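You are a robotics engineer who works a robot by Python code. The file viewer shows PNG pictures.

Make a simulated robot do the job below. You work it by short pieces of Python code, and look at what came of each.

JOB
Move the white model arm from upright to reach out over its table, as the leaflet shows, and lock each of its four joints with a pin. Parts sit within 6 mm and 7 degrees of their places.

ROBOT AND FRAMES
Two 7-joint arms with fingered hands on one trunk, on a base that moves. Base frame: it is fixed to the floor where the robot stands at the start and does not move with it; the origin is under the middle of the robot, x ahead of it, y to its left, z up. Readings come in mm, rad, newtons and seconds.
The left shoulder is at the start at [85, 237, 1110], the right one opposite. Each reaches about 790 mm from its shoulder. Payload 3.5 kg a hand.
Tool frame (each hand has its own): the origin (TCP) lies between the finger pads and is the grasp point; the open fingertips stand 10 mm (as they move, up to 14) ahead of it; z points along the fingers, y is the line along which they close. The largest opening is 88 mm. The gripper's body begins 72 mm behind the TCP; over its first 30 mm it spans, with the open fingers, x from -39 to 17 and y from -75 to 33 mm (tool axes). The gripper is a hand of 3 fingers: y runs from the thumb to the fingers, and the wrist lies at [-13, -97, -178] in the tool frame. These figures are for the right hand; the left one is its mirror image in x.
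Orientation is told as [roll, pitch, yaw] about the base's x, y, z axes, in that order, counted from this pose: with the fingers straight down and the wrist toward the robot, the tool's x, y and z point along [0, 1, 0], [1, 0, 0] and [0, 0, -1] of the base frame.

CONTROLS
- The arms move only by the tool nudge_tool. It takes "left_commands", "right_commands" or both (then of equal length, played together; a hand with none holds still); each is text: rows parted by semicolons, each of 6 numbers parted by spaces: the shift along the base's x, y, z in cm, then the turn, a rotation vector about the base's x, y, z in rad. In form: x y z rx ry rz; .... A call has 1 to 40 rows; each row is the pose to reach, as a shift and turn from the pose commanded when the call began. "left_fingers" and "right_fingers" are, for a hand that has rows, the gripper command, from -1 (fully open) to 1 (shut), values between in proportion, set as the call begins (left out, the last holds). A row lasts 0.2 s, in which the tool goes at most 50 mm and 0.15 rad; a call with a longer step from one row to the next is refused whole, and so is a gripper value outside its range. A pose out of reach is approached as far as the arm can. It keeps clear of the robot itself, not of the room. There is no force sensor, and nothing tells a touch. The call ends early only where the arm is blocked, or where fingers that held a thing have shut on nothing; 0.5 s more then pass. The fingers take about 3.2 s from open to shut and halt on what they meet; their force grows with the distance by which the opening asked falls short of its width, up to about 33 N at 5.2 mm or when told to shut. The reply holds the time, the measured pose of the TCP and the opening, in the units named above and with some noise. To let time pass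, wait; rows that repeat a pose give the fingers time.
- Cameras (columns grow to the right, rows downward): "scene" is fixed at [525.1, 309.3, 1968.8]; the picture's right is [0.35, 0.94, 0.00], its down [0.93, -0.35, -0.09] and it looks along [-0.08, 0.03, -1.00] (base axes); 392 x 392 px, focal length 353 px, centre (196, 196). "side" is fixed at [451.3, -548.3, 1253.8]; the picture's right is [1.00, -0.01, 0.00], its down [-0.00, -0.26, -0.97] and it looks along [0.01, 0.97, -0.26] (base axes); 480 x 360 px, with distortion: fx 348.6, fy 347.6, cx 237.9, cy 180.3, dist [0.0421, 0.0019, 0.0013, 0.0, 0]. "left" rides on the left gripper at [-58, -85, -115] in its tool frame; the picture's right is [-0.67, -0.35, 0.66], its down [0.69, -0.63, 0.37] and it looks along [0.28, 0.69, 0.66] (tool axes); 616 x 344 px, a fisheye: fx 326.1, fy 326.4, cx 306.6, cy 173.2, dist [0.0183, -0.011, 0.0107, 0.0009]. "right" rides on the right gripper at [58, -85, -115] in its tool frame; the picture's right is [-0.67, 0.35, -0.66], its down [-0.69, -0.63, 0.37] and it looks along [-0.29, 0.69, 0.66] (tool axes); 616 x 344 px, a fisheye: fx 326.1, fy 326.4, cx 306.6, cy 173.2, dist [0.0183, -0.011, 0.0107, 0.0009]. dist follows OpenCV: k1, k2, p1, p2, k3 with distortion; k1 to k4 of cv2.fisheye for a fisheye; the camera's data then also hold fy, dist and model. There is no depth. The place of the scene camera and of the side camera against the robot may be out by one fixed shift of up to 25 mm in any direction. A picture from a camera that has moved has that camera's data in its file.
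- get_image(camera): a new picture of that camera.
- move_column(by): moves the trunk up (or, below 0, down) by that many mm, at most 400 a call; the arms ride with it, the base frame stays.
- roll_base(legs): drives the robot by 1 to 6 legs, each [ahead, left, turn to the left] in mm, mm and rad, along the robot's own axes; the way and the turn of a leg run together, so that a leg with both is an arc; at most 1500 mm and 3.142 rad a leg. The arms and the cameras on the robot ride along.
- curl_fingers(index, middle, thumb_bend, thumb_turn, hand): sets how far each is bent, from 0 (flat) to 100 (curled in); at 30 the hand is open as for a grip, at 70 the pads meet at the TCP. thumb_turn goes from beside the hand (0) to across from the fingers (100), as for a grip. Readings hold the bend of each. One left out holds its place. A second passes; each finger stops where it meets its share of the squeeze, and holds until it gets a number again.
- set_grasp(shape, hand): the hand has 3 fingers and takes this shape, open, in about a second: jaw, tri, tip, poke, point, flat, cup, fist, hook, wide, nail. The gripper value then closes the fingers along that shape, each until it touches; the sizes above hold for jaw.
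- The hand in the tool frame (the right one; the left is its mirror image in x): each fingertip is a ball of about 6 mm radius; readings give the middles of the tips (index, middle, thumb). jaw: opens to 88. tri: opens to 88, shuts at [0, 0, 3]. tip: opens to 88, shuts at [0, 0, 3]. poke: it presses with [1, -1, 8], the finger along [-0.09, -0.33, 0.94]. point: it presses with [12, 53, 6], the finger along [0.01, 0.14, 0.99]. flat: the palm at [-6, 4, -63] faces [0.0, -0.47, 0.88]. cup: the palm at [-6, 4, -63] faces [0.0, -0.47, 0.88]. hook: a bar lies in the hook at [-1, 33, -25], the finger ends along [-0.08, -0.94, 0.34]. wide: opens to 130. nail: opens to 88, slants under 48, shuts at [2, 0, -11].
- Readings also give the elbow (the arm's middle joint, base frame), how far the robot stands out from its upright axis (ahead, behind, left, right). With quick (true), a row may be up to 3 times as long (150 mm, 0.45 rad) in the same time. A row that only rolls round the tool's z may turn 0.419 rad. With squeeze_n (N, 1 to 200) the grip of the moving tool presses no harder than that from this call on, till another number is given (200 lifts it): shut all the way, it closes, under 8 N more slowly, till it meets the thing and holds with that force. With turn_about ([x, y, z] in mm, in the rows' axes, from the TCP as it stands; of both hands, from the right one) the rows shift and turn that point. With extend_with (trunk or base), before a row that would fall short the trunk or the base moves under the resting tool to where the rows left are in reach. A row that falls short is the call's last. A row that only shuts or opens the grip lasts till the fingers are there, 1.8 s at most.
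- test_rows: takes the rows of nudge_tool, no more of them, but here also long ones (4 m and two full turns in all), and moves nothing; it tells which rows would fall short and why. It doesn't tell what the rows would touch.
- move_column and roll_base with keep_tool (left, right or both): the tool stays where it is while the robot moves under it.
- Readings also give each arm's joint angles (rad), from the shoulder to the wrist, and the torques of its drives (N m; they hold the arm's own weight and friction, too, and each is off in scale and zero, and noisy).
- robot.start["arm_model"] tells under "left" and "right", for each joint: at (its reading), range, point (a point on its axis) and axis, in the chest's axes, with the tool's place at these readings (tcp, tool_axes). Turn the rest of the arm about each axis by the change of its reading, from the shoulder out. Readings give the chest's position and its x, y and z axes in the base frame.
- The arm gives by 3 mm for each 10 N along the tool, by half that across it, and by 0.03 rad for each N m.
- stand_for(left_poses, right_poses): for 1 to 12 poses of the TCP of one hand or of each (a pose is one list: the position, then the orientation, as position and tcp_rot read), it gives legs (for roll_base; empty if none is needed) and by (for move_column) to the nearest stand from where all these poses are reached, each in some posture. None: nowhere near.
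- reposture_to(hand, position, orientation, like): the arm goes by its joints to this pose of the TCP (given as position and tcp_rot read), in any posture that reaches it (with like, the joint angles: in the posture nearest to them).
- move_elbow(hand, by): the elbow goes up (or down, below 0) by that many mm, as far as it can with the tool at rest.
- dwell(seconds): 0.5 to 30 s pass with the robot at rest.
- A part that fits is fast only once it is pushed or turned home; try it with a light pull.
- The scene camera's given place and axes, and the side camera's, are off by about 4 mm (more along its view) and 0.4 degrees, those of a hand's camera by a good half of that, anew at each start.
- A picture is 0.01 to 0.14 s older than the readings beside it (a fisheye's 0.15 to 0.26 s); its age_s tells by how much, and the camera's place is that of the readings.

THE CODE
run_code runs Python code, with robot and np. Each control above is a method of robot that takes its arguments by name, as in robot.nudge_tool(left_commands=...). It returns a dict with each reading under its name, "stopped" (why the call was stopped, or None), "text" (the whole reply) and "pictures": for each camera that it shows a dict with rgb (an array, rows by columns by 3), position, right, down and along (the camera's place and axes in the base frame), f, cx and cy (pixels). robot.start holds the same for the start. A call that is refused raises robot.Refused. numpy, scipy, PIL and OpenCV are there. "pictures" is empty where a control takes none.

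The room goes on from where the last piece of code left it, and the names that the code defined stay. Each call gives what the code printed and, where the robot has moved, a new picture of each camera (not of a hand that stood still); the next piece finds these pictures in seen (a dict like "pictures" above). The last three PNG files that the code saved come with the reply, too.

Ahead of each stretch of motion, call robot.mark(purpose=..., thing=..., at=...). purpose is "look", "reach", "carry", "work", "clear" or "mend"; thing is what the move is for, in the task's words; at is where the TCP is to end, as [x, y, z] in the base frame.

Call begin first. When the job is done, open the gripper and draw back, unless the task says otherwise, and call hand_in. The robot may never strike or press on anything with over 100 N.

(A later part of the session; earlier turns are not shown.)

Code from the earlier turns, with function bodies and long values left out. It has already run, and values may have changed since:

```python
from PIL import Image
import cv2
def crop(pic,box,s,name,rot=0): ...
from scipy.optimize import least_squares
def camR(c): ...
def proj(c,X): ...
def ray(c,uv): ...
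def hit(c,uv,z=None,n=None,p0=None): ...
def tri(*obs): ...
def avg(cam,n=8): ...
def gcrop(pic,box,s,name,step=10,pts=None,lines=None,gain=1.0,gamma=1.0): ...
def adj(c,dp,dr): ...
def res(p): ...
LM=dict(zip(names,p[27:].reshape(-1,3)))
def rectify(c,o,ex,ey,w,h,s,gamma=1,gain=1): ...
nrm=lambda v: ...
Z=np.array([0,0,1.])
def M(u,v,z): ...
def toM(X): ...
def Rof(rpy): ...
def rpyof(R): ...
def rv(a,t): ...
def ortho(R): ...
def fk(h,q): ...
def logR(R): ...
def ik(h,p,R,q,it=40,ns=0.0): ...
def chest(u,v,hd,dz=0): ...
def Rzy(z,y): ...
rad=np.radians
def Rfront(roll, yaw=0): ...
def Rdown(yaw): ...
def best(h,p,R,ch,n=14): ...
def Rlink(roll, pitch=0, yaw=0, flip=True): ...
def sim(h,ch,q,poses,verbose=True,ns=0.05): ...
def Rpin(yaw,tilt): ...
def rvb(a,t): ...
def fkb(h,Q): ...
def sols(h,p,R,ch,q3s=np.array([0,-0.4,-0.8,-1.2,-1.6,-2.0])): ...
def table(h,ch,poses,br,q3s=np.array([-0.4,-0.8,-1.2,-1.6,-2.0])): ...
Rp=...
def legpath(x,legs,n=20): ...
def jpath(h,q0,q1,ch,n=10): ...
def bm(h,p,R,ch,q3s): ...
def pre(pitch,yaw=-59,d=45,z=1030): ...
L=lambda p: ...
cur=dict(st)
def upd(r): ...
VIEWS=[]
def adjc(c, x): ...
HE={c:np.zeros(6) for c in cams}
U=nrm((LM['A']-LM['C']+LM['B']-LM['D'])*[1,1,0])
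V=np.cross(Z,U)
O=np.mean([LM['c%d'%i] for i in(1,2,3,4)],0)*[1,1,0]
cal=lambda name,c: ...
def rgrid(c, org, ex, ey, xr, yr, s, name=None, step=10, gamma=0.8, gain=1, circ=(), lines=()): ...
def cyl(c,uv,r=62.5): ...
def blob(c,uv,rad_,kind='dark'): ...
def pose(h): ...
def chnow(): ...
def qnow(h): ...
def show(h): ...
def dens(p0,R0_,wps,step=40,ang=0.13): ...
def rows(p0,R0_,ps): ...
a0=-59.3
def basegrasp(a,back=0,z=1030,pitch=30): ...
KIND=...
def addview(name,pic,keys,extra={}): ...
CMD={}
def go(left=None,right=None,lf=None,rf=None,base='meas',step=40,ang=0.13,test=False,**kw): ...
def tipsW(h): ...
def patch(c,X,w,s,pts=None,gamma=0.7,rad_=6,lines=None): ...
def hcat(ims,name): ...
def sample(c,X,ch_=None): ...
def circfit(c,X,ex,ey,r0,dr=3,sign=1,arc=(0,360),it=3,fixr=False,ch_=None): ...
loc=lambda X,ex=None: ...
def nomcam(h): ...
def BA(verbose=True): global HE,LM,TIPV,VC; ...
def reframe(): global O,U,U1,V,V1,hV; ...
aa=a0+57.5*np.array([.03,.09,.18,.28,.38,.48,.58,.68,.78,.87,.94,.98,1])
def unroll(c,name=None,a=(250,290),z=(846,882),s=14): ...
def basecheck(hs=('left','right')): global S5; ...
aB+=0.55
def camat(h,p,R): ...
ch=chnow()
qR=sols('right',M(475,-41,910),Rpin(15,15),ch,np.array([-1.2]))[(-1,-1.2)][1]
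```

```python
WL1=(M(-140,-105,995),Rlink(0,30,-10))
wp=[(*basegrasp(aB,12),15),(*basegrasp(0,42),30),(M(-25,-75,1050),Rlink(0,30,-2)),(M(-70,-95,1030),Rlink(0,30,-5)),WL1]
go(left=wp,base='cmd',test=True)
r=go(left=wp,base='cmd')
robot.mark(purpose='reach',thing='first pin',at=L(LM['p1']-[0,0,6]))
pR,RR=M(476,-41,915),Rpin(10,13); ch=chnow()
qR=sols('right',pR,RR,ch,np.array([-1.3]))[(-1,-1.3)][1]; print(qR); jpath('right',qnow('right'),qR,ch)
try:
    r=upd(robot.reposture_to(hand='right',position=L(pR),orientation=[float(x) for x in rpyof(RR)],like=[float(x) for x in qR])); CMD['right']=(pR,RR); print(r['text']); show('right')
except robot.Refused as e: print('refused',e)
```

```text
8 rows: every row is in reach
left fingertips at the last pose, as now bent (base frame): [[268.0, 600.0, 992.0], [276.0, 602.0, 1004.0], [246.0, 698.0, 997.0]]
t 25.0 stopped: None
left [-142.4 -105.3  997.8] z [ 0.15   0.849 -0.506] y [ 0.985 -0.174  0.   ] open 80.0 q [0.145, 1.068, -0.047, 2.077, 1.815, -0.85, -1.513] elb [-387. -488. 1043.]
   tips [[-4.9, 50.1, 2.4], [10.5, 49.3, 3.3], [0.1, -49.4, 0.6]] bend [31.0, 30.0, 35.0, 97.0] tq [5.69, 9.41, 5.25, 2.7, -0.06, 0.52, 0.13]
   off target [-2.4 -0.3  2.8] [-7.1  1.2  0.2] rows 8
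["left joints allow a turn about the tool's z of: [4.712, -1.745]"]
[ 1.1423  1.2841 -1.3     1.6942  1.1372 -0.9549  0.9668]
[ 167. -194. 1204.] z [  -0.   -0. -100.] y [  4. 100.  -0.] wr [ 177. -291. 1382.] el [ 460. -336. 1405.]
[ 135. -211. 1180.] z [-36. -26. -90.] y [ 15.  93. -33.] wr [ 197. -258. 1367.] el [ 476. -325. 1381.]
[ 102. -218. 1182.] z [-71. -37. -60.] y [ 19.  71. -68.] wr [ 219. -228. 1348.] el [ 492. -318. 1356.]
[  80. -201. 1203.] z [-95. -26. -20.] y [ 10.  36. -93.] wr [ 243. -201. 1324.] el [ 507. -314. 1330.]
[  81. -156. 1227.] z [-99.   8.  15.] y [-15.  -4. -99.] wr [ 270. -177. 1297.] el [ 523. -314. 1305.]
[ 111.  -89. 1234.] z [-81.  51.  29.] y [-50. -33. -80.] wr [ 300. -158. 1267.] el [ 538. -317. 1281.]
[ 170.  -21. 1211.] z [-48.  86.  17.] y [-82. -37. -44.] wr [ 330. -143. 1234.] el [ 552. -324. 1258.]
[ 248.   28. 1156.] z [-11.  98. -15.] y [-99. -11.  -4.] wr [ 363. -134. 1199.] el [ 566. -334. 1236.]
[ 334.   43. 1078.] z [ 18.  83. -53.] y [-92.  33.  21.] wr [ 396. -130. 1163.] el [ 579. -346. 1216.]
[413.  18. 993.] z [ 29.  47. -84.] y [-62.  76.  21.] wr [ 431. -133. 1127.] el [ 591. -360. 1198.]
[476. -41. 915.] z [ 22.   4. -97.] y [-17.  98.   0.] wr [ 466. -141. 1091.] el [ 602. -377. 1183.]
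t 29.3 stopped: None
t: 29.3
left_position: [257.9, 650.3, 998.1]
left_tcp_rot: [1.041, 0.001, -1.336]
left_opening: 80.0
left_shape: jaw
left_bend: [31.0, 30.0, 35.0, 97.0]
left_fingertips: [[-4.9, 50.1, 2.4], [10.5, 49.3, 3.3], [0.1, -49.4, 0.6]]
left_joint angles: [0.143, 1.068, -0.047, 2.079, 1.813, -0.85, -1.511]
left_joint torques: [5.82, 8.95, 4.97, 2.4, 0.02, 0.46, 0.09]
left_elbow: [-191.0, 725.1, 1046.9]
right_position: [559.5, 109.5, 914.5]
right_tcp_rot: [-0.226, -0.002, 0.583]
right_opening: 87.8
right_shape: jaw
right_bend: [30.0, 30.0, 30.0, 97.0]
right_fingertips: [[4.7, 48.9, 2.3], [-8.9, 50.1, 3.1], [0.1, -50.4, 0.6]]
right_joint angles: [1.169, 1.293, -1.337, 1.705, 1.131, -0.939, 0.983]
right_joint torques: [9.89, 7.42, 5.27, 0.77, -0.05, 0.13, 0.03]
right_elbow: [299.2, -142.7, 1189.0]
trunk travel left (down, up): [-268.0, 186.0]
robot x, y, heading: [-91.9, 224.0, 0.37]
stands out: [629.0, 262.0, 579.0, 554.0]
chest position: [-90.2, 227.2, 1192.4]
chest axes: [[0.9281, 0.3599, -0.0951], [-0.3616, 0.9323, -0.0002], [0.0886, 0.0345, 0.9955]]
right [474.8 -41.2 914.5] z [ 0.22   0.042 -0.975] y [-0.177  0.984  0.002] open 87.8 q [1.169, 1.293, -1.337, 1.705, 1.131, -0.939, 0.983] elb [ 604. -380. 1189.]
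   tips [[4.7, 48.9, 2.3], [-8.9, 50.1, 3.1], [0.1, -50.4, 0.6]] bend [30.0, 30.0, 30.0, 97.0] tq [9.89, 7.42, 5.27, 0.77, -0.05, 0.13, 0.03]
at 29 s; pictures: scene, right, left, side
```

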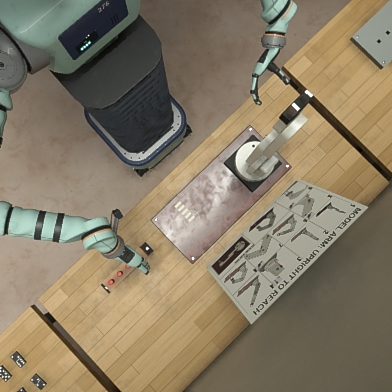

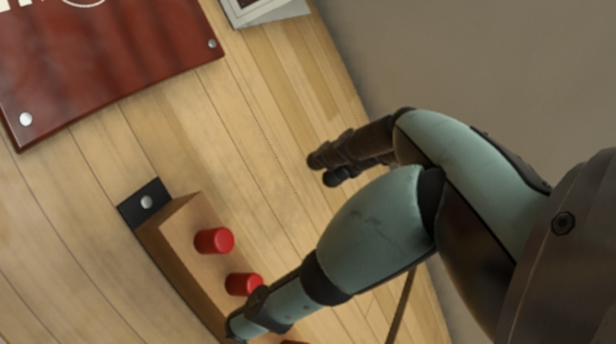

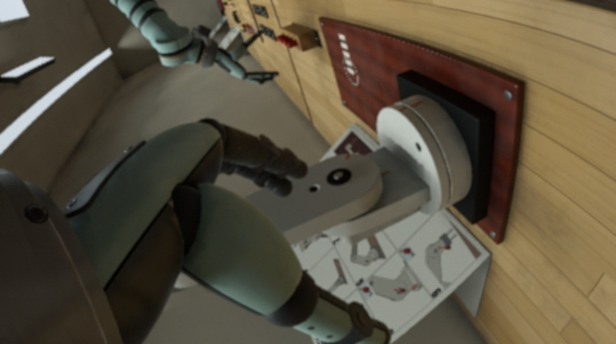

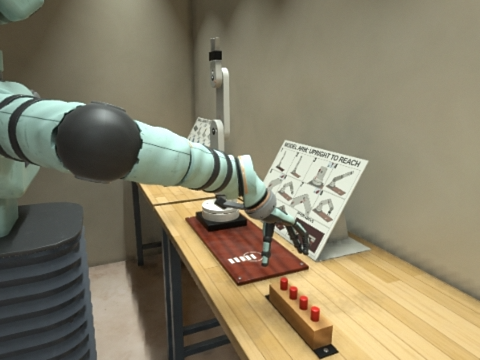

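```python
S6={k:avg(k,8) for k in ['left','right']}
cr=cal('right',S6['right']); cl=cal('left',S6['left'])
from scipy.spatial import ConvexHull
def basis(d):
    d=nrm(d); a=nrm(np.cross(d,[1,0,0]) if abs(d[0])<0.8 else np.cross(d,[0,1,0])); return a,np.cross(d,a)
def ring(X,d,r,n=32):
    a,b=basis(d); t=np.linspace(0,2*np.pi,n+1); return X+r*(np.cos(t)[:,None]*a+np.sin(t)[:,None]*b)
def hulld(P2,pts):
    e=ConvexHull(P2).equations; return (pts@e[:,:2].T+e[:,2]).max(1)
def redcontour(c,uv,w=40,th=0.62,s=4):
    x0,y0=max(int(uv[0]-w),0),max(int(uv[1]-w),0); a=c['rgb'][y0:y0+2*w,x0:x0+2*w].astype(np.float32); a=cv2.resize(a,None,fx=s,fy=s,interpolation=cv2.INTER_CUBIC)
    m=((a[...,1]<th*a[...,0])&(a[...,0]-a[...,1]>18)).astype(np.uint8); cs,_=cv2.findContours(m,cv2.RETR_EXTERNAL,cv2.CHAIN_APPROX_NONE)
    cs=[(k[:,0]+0.5)/s-0.5+[x0,y0] for k in cs if len(k)>60]; return min(cs,key=lambda k:np.linalg.norm(k.mean(0)-uv))[::3]
pts=redcontour(cr,proj(cr,LM['p1']-10*Z)[0],th=0.58)
f=lambda a:hulld(proj(cr,np.vstack([ring(M(a[0],a[1],863.3),Z,a[2]),ring(M(a[0],a[1],863.3-a[3]),Z,a[2])])),pts)
s=least_squares(f,[475,-41,7.5,20],loss='cauchy'); a=s.x; print(a,np.abs(s.fun).mean())
gcrop(cr,(110,170,290,320),7,'a.png',gamma=0.7,pts=[LM['p1'],LM['p2'],LM['H1']],lines=[ring(M(a[0],a[1],863.3),Z,a[2]),ring(M(a[0],a[1],863.3-a[3]),Z,a[2])])
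gcrop(cl,(300,60,530,250),6,'b.png',gamma=0.7,pts=[LM[k] for k in('c1','c3','c4','ring')])
unroll(cl).save('c.png')
print('holder corner',toM(tri((cr,(159,229)),(VC[1],(113.3,124)),(VC[0],(530,122.8)))[0]))
```

```text
[477.0981 -41.0949   7.8593  20.2843] 0.23833783477919976
marks: disc 272.80 drum 271.38 diff 1.42
holder corner [451.  -61.2 841. ]
at 35 s; pictures: a.png, b.png, c.png
```

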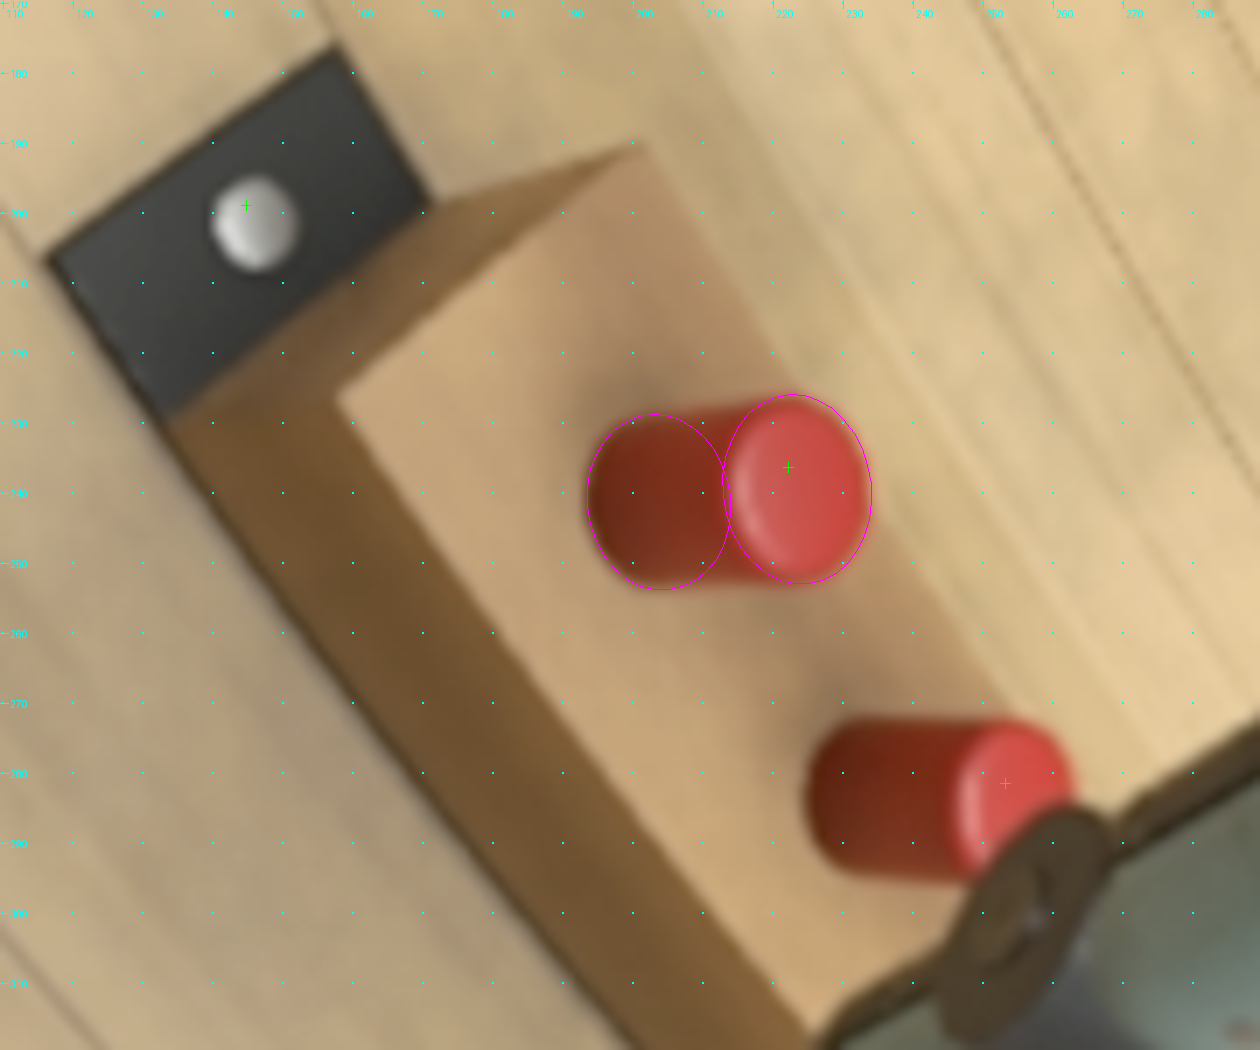

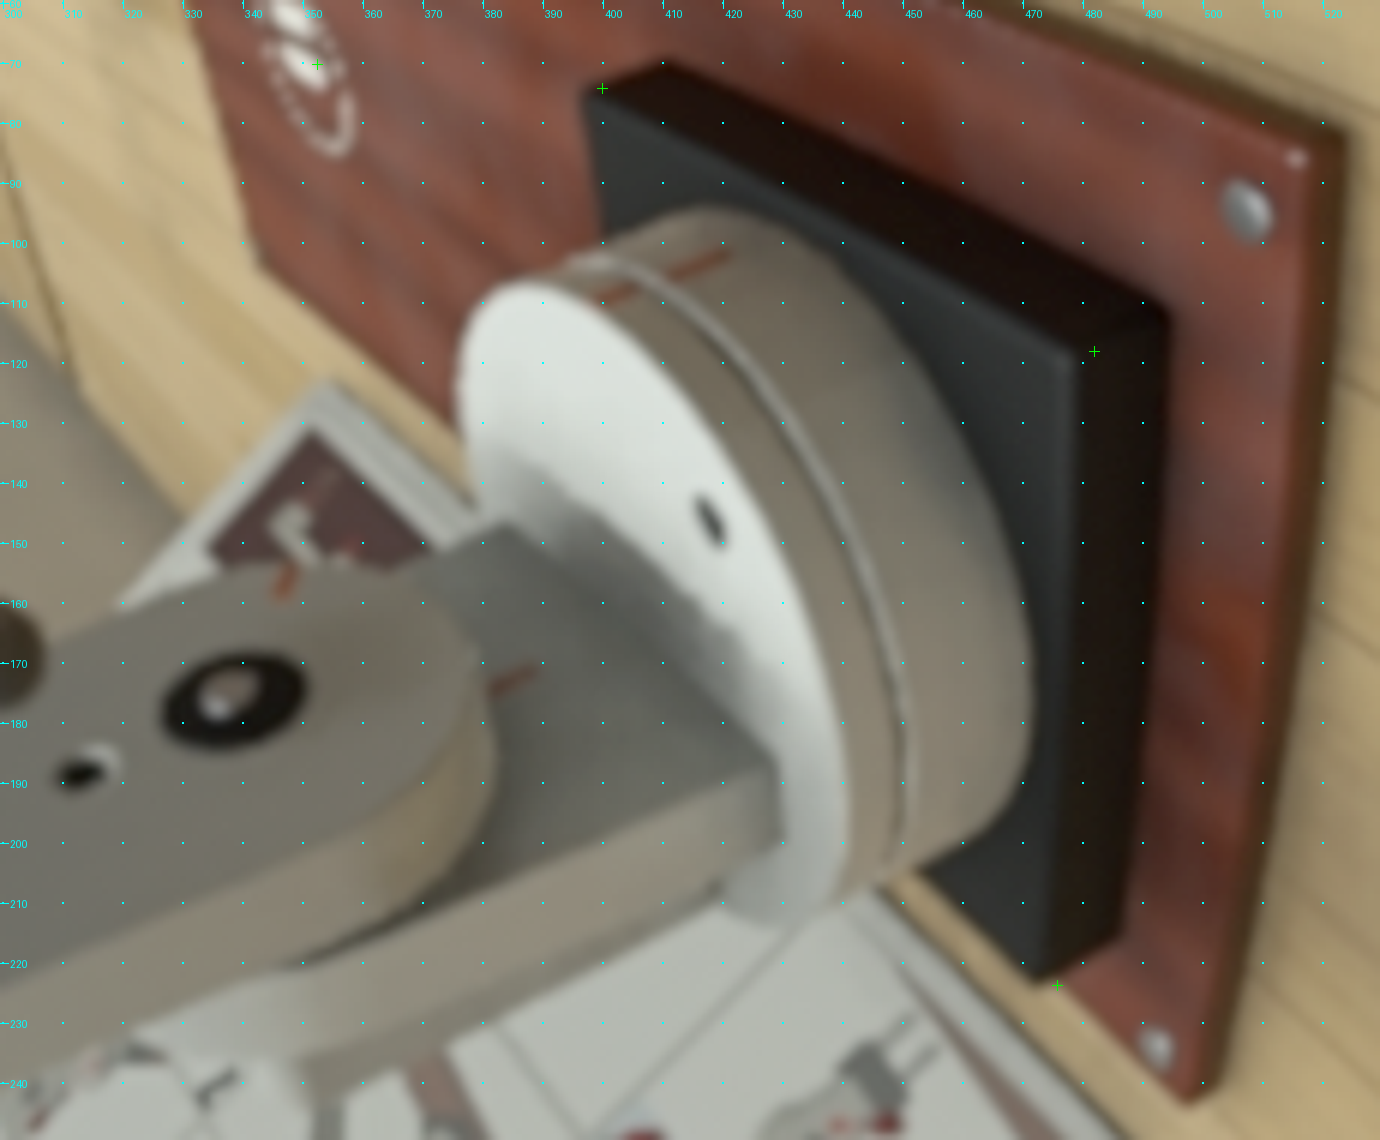

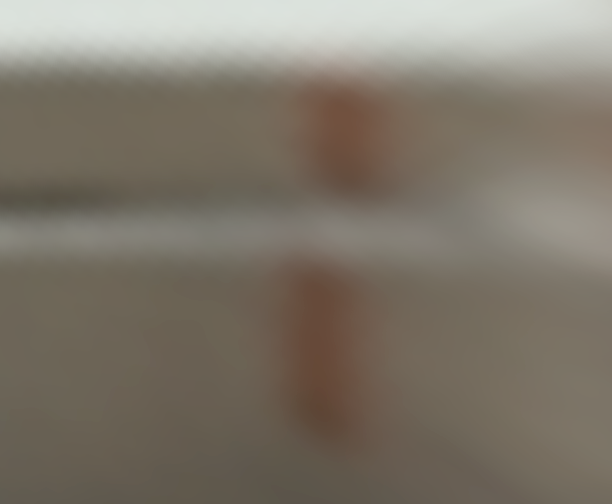

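```python
VIEWS.append(('left',S6['left'],{'C':(507.3,94.5),'D':(492.2,234),'c1':(396.2,75),'c3':(479,118.2),'c4':(472,223.7),'ring':(350,70.7),'dm':(416.2,104),'bh1':(417.8,146.2)},False))
KIND['A']=KIND['B']=('bright',7)
addview('right',S6['right'],['A','B'],{'H1':(145.9,201.5),'p1':tuple(proj(cr,M(a[0],a[1],863.3))[0])})
KIND['dm']=('red',6)
addview('right',S5['right'],['C','B'],{'bh1':(100.28,115.95)})
addview('left',S5['left'],['D','B'],{'bh1':(597.04,120.73)})
BA(); reframe()
for k in LM: print(k,toM(LM[k]),end=' | ')
cr=cal('right',S6['right']); print(); print(toM(hit(cr,VIEWS[10][2]['p1'],LM['p1'][2]))); show('right')
p,R=pose('right'); print(R.T@(S6['right']['position']-p),logR(camR(S6['right']).T@camR(nomcam('right'))@R.T))
```

```text
right A [ 24.9 118.6] [0.3 3.3]
right B [211.   43.4] [0.4 1.9]
right C [ 52.3 133.8] [ 0.6 -0.4]
right B [285.3 228.7] [0.6 0.1]
left D [611.9 240.9] [-0.8  0.6]
left B [364.2  30.3] [-6.5  1.2]
cost 62.25085496368031
[[-1.4714 -2.7209  3.9284  0.0018  0.0036  0.0028]
 [ 0.2917  0.7152 -0.4277 -0.0018 -0.0006 -0.0001]
 [-0.2296  0.0243 -0.5963 -0.0071  0.0017  0.0035]
 [ 0.3557  0.1601  1.8456 -0.0033 -0.0007 -0.    ]] [ 7.2064  8.1088 -2.4067] [[ 0.6083 -0.0249  0.2781]
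 [ 0.0787 -0.32    0.3377]
 [-0.5899  7.4961 -1.8377]]
left rms 0.16 [-0.1 -0.7  0.6] [-1.1 -1.2  0.7]
right rms 0.11 [ 0.2 -0.1  0.2] [-1.1  0.  -0.7]
scene rms 0.21 [ 0.  0. -0.] [0. 0. 0.]
side rms 0.19 [0. 0. 0.] [0. 0. 0.]
left rms 0.30 [-1.3  0.4 -0.2] [0.3 1.2 1.6]
right rms 0.18 [ 0.4  0.9 -0.5] [ 0.2  0.5 -0.2]
left rms 0.20 [ 0.2 -0.5  0.2] [ 0.4  1.7 -0.4]
right rms 0.15 [-0.3 -0.5  1.1] [ 0.9 -0.8  1. ]
left rms 0.33 [ 1.1 -0.2  0.6] [-1.9 -2.   1.3]
left rms 0.25 [-0.9  0.4 -0.3] [-2.3  1.1  0.6]
right rms 0.04 [-1.   0.4  0.2] [ 0.7  1.4 -0.4]
right rms 0.14 [-0.1 -0.5 -0.2] [-1.  -0.5  0.9]
left rms 0.33 [ 2.6  0.4 -2. ] [ 0.7 12.9 -1.1]
[409.8121 561.609    0.    ] 23.203234575164142
A [353.9 -87.8 814.3] | B [353.9  86.  814.4] | C [-80.  -87.3 814.2] | D [-80.   85.6 814.3] | H1 [438.7 -40.9 806.8] | bar [268.1 -73.3 813.5] | bh0 [-46.3   7.6 878. ] | bh1 [-29.5 -36.7 876.9] | c1 [ 66.1 -66.2 834.7] | c2 [ 66.1  66.5 834.7] | c3 [-66.4 -66.7 834.7] | c4 [-65.8  66.4 834.8] | dm [ -0.4 -61.9 855.5] | ecap [ -18.2  -10.8 1120.2] | eh [  15.8   11.2 1143.6] | f1 [  -3.2  -18.4 1390.5] | f2 [ -20.     8.9 1389. ] | p1 [474.6 -40.9 864.6] | p2 [510.4 -40.9 864.6] | p3 [546.  -40.8 864.6] | p4 [581.8 -40.9 864.6] | ring [268.1  -9.3 813.5] | scap [-18.1 -10.7 951.9] | sh [ 28.6  -8.3 971. ] | smark [ -5.9 -33.8 931.2] | wh [  24.7   -3.1 1289. ] | 
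[475.8 -41.4 864.6]
right [474.5 -40.5 914.5] z [ 0.22   0.042 -0.975] y [-0.177  0.984  0.002] open 87.8 q [1.169, 1.293, -1.337, 1.705, 1.131, -0.939, 0.983] elb [ 604. -379. 1189.]
   tips [[4.7, 48.9, 2.3], [-8.9, 50.1, 3.1], [0.1, -50.4, 0.6]] bend [30.0, 30.0, 30.0, 97.0] tq [9.89, 7.42, 5.27, 0.77, -0.05, 0.13, 0.03]
[  57.2051  -85.0516 -115.424 ] [-0.0019 -0.0025 -0.0033]
at 35 s; pictures: none, as the robot has not moved
```

```python
del VIEWS[12][2]['B']
BA(); reframe()
for k in ['p1','p4','bh1','scap','ecap','dm','c1']: print(k,toM(LM[k]),end=' | ')
cr=cal('right',S6['right']); P1=(hit(cr,VIEWS[10][2]['p1'],LM['p1'][2])+LM['p1'])/2; print(toM(P1))
def pingrasp(top,R,down=9.5): return top-down*Z-R@[-2,-0.3,4],R
G=pingrasp(P1,RR)
r=go(right=[(G[0]+Z*d,RR) for d in(46,34,22,12,5,0)],rf=0.15)
S7=avg('right',6); cr=cal('right',S7)
def headfit0(c,top,th=0.58):
    pts=redcontour(c,proj(c,top-10*Z)[0],th=th); m=toM(top)
    f=lambda a:hulld(proj(c,np.vstack([ring(M(a[0],a[1],top[2]),Z,a[2]),ring(M(a[0],a[1],top[2]-a[3]),Z,a[2])])),pts)
    s=least_squares(f,[m[0],m[1],7.9,20.3],loss='cauchy',f_scale=0.5); print('head',s.x.round(2),np.median(np.abs(s.fun)).round(2)); return M(s.x[0],s.x[1],top[2])
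def toolof(h,pic):
    n=nomcam(h); R=camR(pic).T@camR(n); return pic['position']-R@n['position'],R
H=headfit0(cr,P1); p,R=toolof('right',S7); print('contact point in tool',R.T@(H-9.5*Z-p))
gcrop(cr,(200,150,380,300),7,'a.png',gamma=0.6,lines=[ring(H,Z,8),ring(H-21*Z,Z,8)])
gcrop(cal('side',avg('side',6)),(240,230,330,320),10,'b.png')
```

```text
cost 42.544238275809775
[[-1.2651 -2.578   2.909   0.0012  0.0015  0.0015]
 [ 0.4454  1.0487  0.3174 -0.0015 -0.0008 -0.0003]
 [ 0.0008 -0.0529 -0.6696 -0.0072  0.0021  0.0036]
 [ 0.3732  0.2494  1.0916 -0.004  -0.0006  0.0001]] [ 7.8382  7.2499 -2.1057] [[ 0.3508 -0.1237  0.284 ]
 [-0.1723 -0.4384  0.3232]
 [-0.5592  7.1108 -2.2446]]
left rms 0.15 [ 0.4 -0.3 -0.2] [-1.  -1.2 -0.2]
right rms 0.11 [ 0.3 -0.1  0.3] [-0.9 -0.2 -0.7]
scene rms 0.20 [ 0.  0. -0.] [0. 0. 0.]
side rms 0.19 [0. 0. 0.] [0. 0. 0.]
left rms 0.29 [-1.1  0.5 -0.4] [0.2 1.7 0.4]
right rms 0.18 [ 0.4  0.9 -0.5] [ 0.1  0.5 -0.3]
left rms 0.19 [ 0.1 -0.5  0.4] [ 0.2  1.1 -0.9]
right rms 0.13 [-0.3 -0.5  1. ] [ 0.9 -0.6  1.2]
left rms 0.33 [ 1.6 -0.   0.2] [-0.8 -1.5  1.4]
left rms 0.25 [-0.6  0.6 -0.5] [-2.5  3.2  1.1]
right rms 0.03 [-0.9  0.4 -0.1] [ 0.5  1.3 -0.3]
right rms 0.10 [-0.  -0.3 -0.4] [-1.  -0.3  1.1]
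left rms 0.07 [ 0.5 -0.8  0.1] [ 0.2 -0.  -0.3]
[410.4197 561.6294   0.    ] 23.18560484541337
p1 [475.2 -40.7 863.7] | p4 [582.5 -40.6 863.7] | bh1 [-29.3 -36.6 876. ] | scap [-18.  -10.6 951.3] | ecap [ -18.1  -10.7 1120.3] | dm [ -0.3 -62.1 854.7] | c1 [ 66.3 -66.3 833.8] | [475.7 -40.8 863.7]
t 38.3 stopped: None
right [474.9 -39.9 858.2] z [ 0.22   0.036 -0.975] y [-0.168  0.986 -0.002] open 37.4 q [1.07, 1.204, -1.34, 1.616, 0.984, -0.869, 1.028] elb [ 594. -369. 1159.]
   tips [[5.5, 24.0, 2.3], [-9.0, 25.2, 3.0], [-0.5, -24.2, 2.0]] bend [53.0, 53.0, 52.0, 100.0] tq [10.53, 7.67, 5.08, 0.85, -0.2, 0.05, 0.1]
   off target [2.  1.1 0.5] [-2.3  1.5 -6.7] rows 6
["right joints allow a turn about the tool's z of: [2.269, -0.349]"]
head [476.8  -41.54   7.9   20.47] 0.18
contact point in tool [-0.534   0.1494  5.3718]
at 41 s; pictures: scene, right, side, a.png, b.png
```

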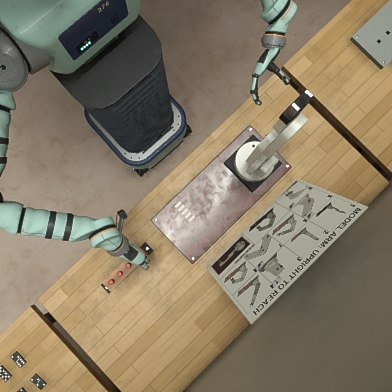

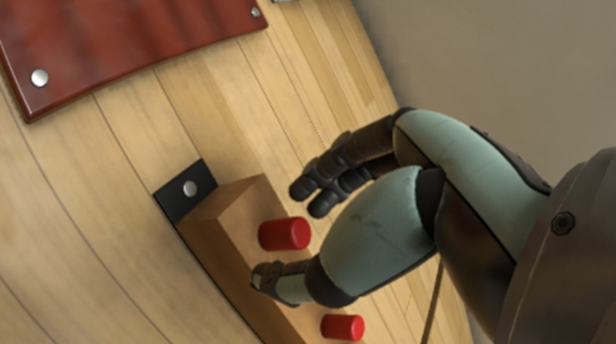

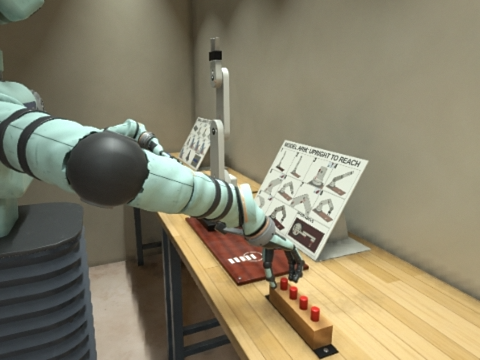

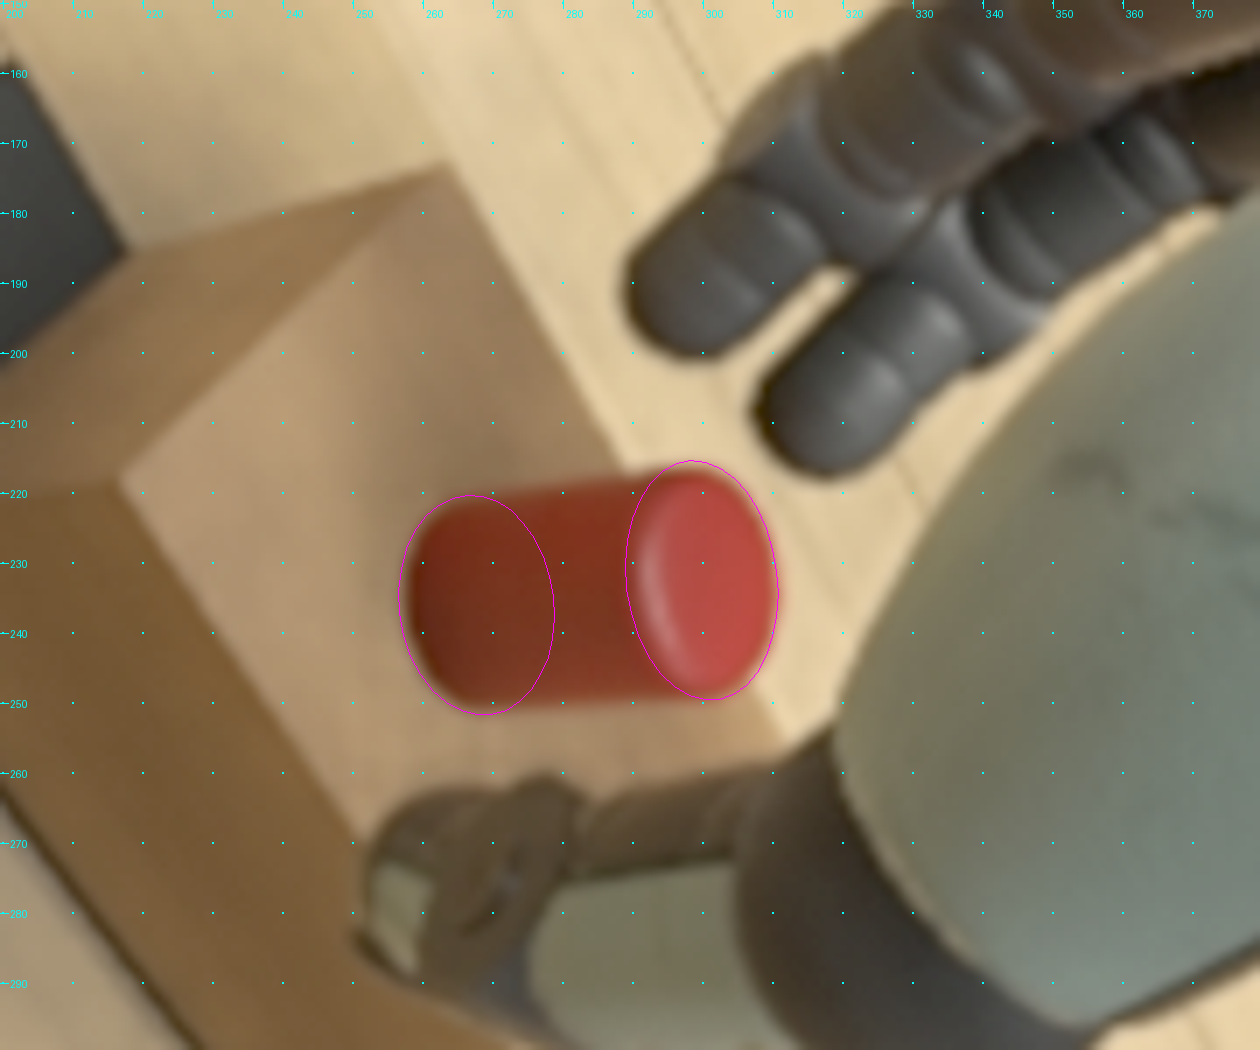

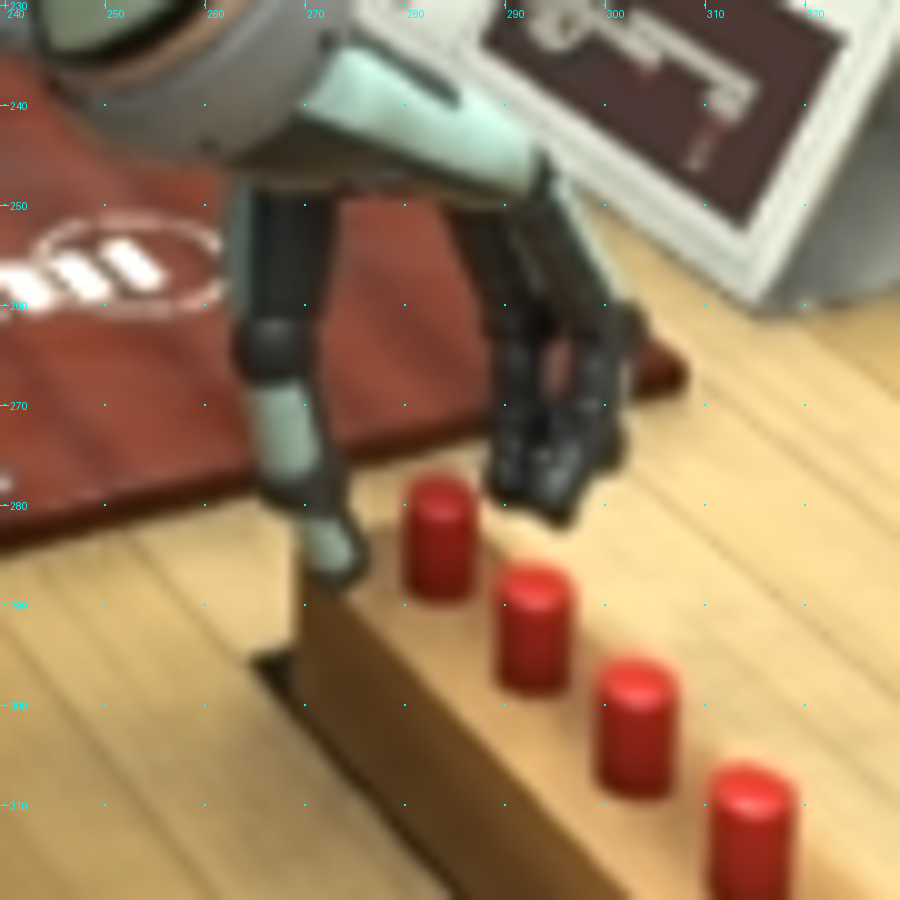

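```python
TC={h:adjc(nomcam(h),HE[h]) for h in('left','right')}
print(proj(TC['right'],cur['right_fingertips']))
def rel(h,d,R=None): return (CMD[h][0]+d,CMD[h][1] if R is None else R)
r=go(right=[rel('right',-2.5*Z+0.7*RR[:,0])],rf=1,base='cmd')
if cur['right_opening']>16: r=go(right=[CMD['right']],rf=1,base='cmd')
S7=avg('right',6); cr=cal('right',S7)
gcrop(cr,(200,150,380,300),7,'a.png',gamma=0.6,pts=tipsW('right'))
gcrop(cal('side',avg('side',6)),(240,230,330,320),10,'b.png')
```

```text
[[298.5674 190.7275]
 [316.9651 207.805 ]
 [267.827  273.7054]]
t 44.1 stopped: None
right [473.  -41.5 854.3] z [ 0.222  0.036 -0.974] y [-0.167  0.986 -0.001] open 29.1 q [1.065, 1.197, -1.339, 1.611, 0.974, -0.866, 1.031] elb [ 595. -369. 1154.]
   tips [[5.5, 19.8, 2.5], [-8.9, 21.4, 3.4], [0.1, -18.9, 1.7]] bend [58.0, 57.0, 58.0, 100.0] tq [10.54, 7.15, 5.05, 1.03, -0.16, 0.01, 0.08]
   off target [ 0.8 -0.3 -0.7] [-1.  -0.3 -7.7] rows 1
["right joints allow a turn about the tool's z of: [1.745, -0.349]"]
t 44.9 stopped: None
right [472.5 -41.5 854.6] z [ 0.222  0.036 -0.974] y [-0.17   0.986 -0.002] open 9.8 q [1.065, 1.197, -1.339, 1.611, 0.976, -0.866, 1.031] elb [ 595. -369. 1154.]
   tips [[5.2, 10.7, 4.1], [-7.6, 10.2, 3.4], [0.8, -14.5, 2.5]] bend [65.0, 65.0, 65.0, 100.0] tq [10.78, 7.54, 4.81, 0.77, -0.1, 0.06, 0.05]
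   off target [ 0.3 -0.4 -0.4] [-2.  -0.4 -4.7] rows 1
["right joints allow a turn about the tool's z of: [1.745, -0.349]"]
at 48 s; pictures: scene, right, side, a.png, b.png
```

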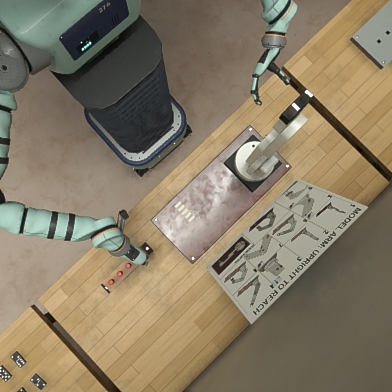

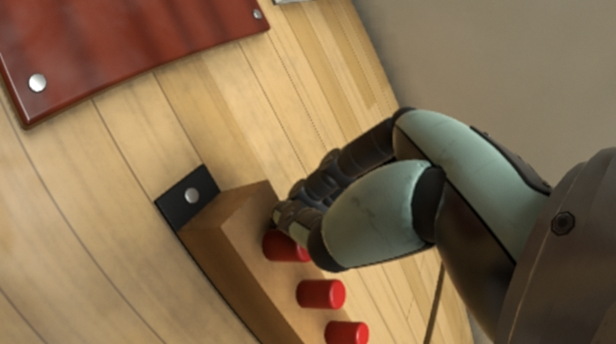

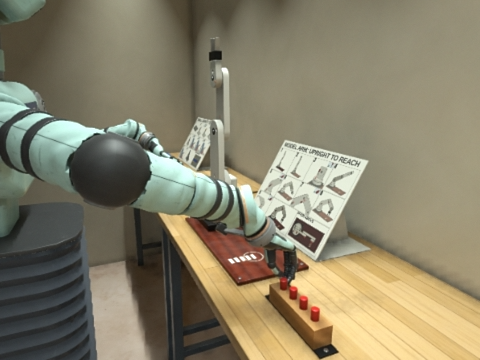

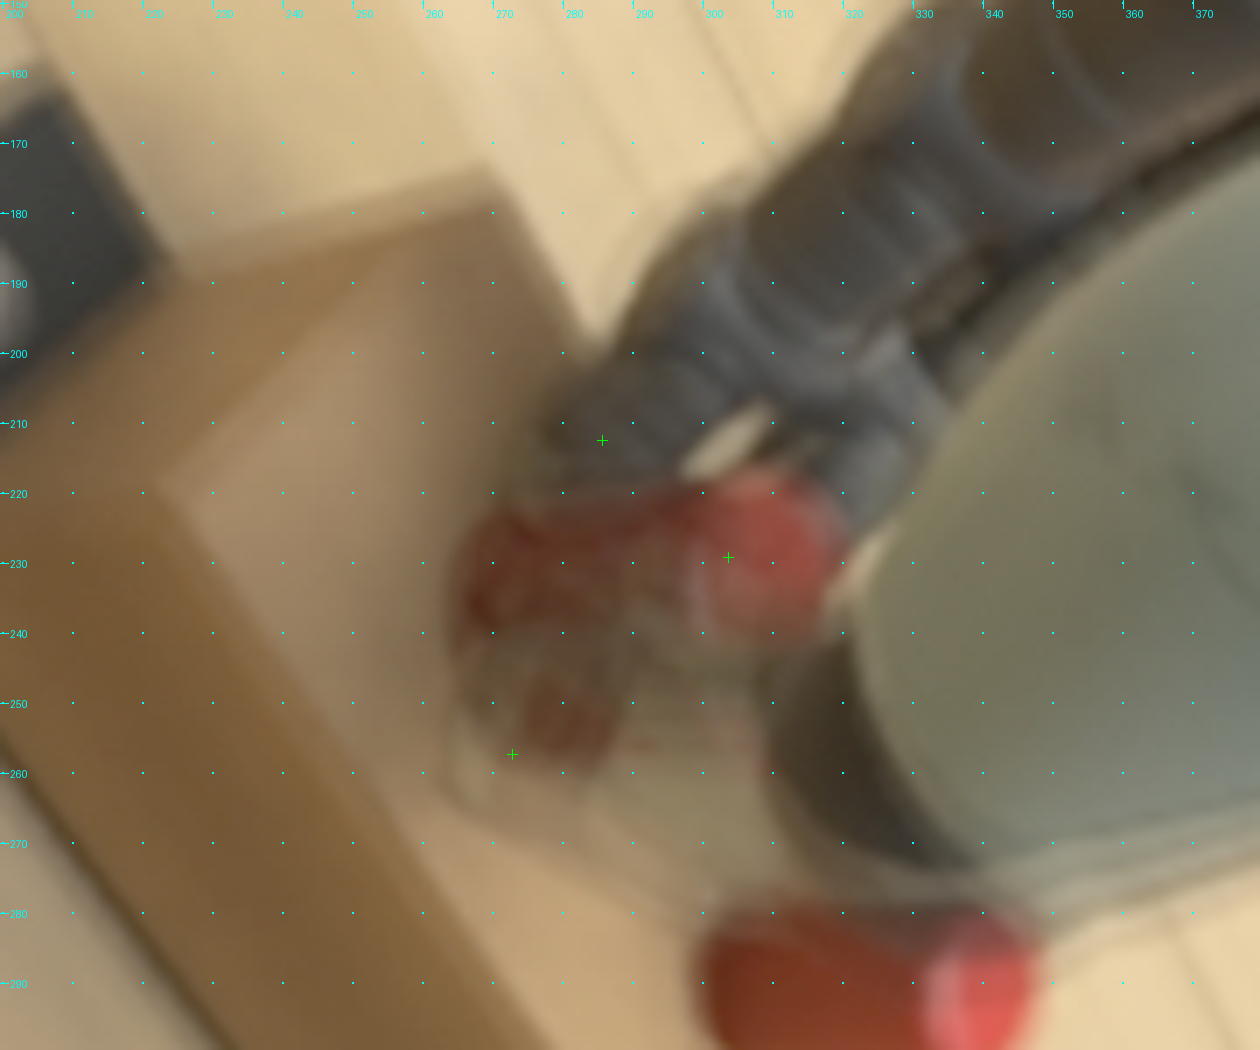

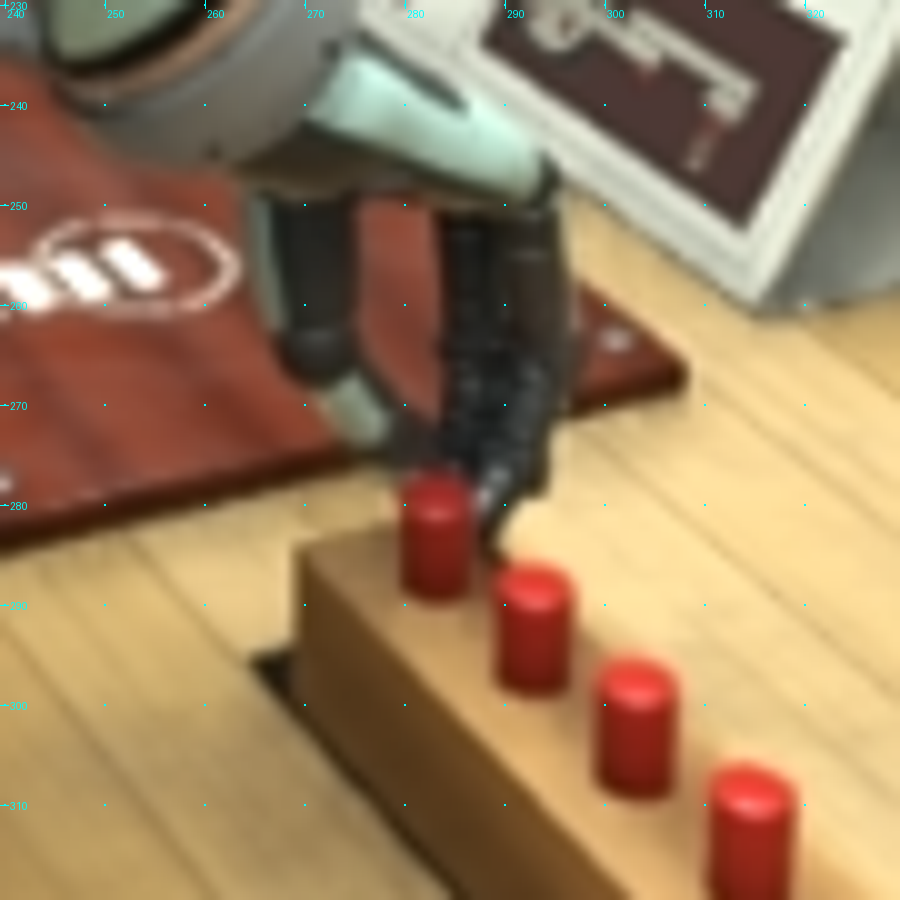

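```python
S7=avg('right',4); cr=cal('right',S7)
gcrop(cr,(200,150,380,300),7,'a.png',gamma=0.6)
gcrop(cal('scene',avg('scene',4)),(100,220,170,290),12,'b.png')
gcrop(cal('left',avg('left',4)),(220,10,330,80),10,'c.png')
p,R=toolof('right',S7); print(toM(p),R.T@(p-CMD['right'][0]),R.T@logR(R@RR.T),R.T@(P1-9.5*Z-p))
```

```text
[472.  -38.9 856. ] [-0.4146  2.2505 -0.8787] [-0.0004  0.0019  0.0048] [-2.8522 -2.5356  2.4363]
at 53 s; pictures: a.png, b.png, c.png
```

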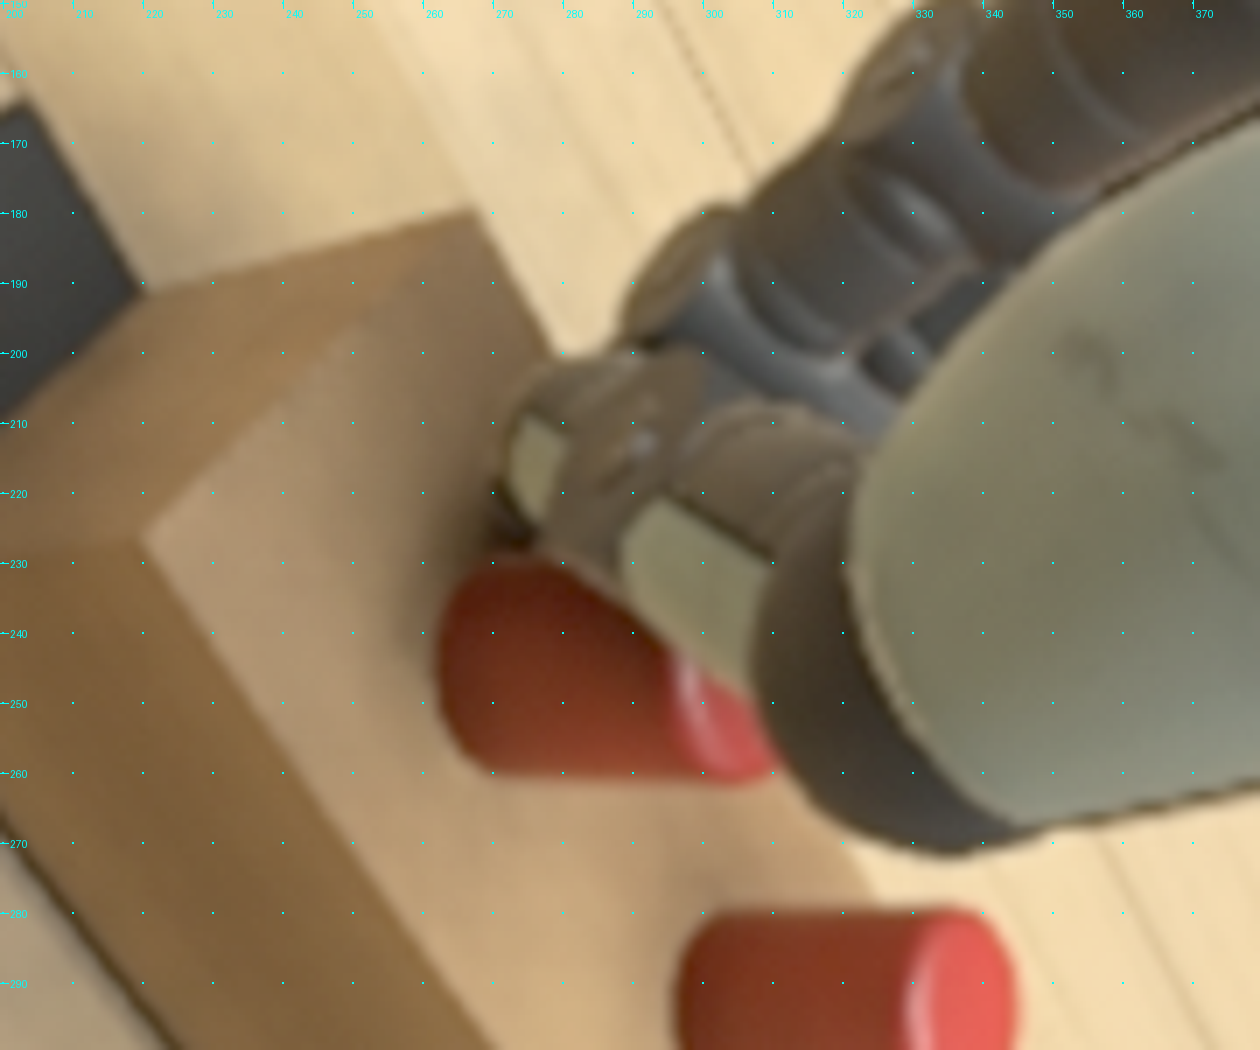

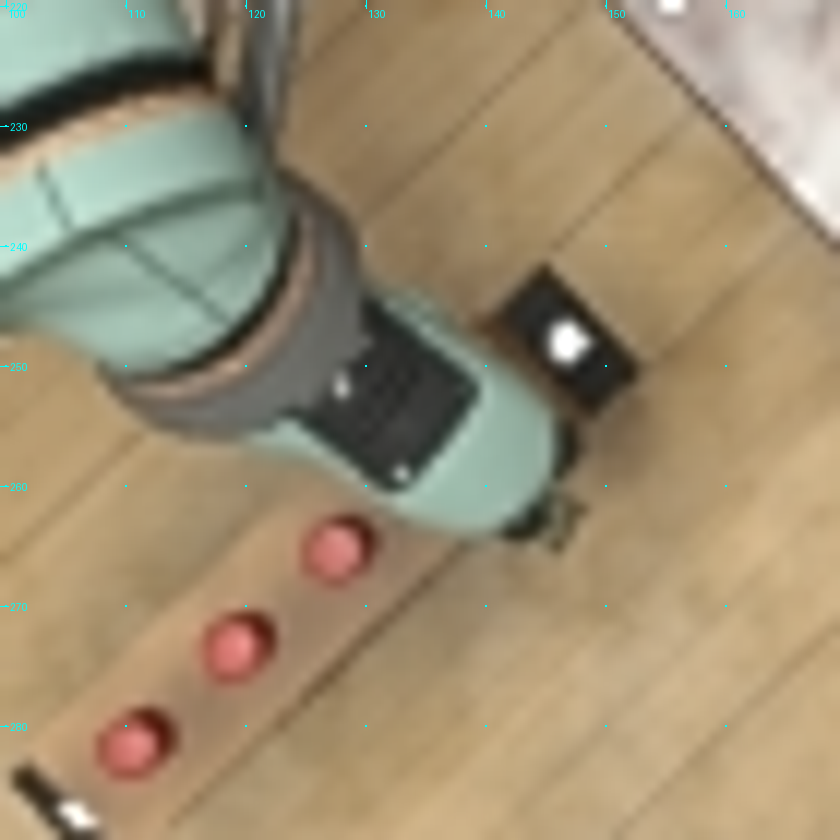

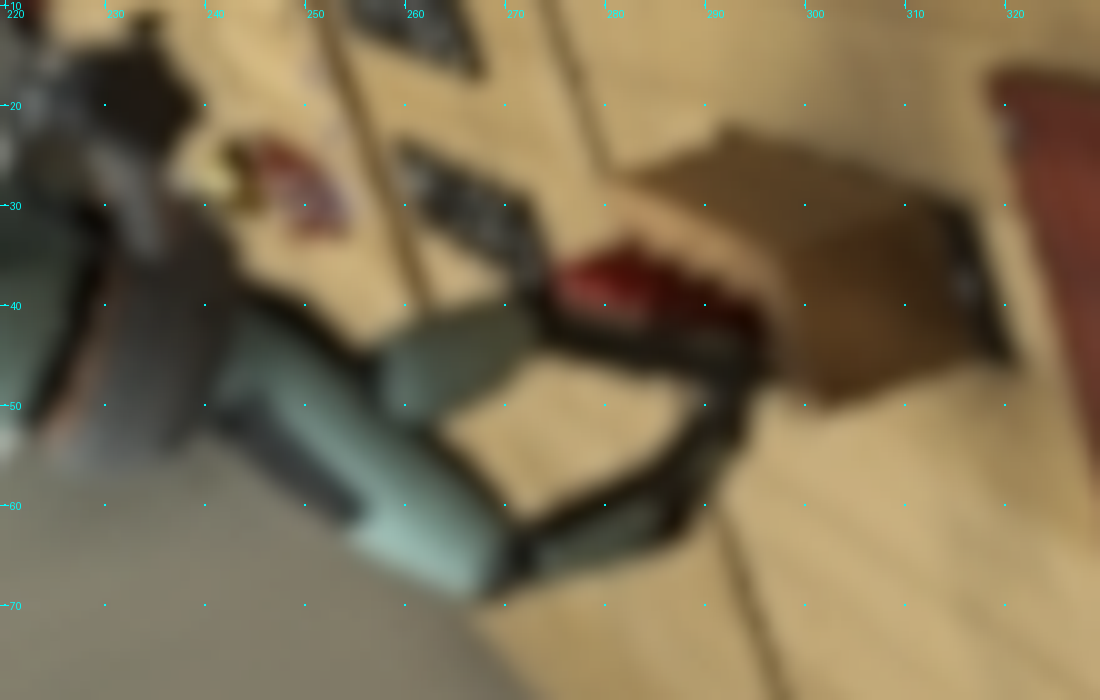

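```python
robot.mark(purpose='mend',thing='first pin',at=L(CMD['right'][0]))
r=go(right=[CMD['right']],rf=0.25,base='cmd')
S7=avg('right',1); S7=avg('right',4); cr=cal('right',S7)
H=headfit0(cr,P1); p,R=toolof('right',S7); print('contact point in tool',R.T@(H-9.5*Z-p),R.T@(P1-9.5*Z-p))
gcrop(cr,(200,150,380,300),7,'a.png',gamma=0.6,lines=[ring(H,Z,8),ring(H-21*Z,Z,8)])
```

```text
t 54.4 stopped: None
right [472.6 -41.7 854.6] z [ 0.222  0.036 -0.974] y [-0.17   0.986 -0.002] open 33.4 q [1.065, 1.197, -1.339, 1.611, 0.974, -0.866, 1.031] elb [ 595. -369. 1154.]
   tips [[5.4, 21.5, 3.1], [-9.7, 22.6, 3.2], [-0.7, -23.0, 1.3]] bend [56.0, 55.0, 54.0, 100.0] tq [10.44, 7.7, 4.93, 0.88, -0.13, 0.06, 0.05]
   off target [ 0.4 -0.5 -0.4] [-2.  -0.4 -4.7] rows 1
["right joints allow a turn about the tool's z of: [1.745, -0.349]"]
head [477.57 -40.44   7.84  20.6 ] 0.22
contact point in tool [-2.4135  0.0245  1.7371] [-0.5897 -0.0658  1.3172]
at 56 s; pictures: scene, right, side, a.png
```

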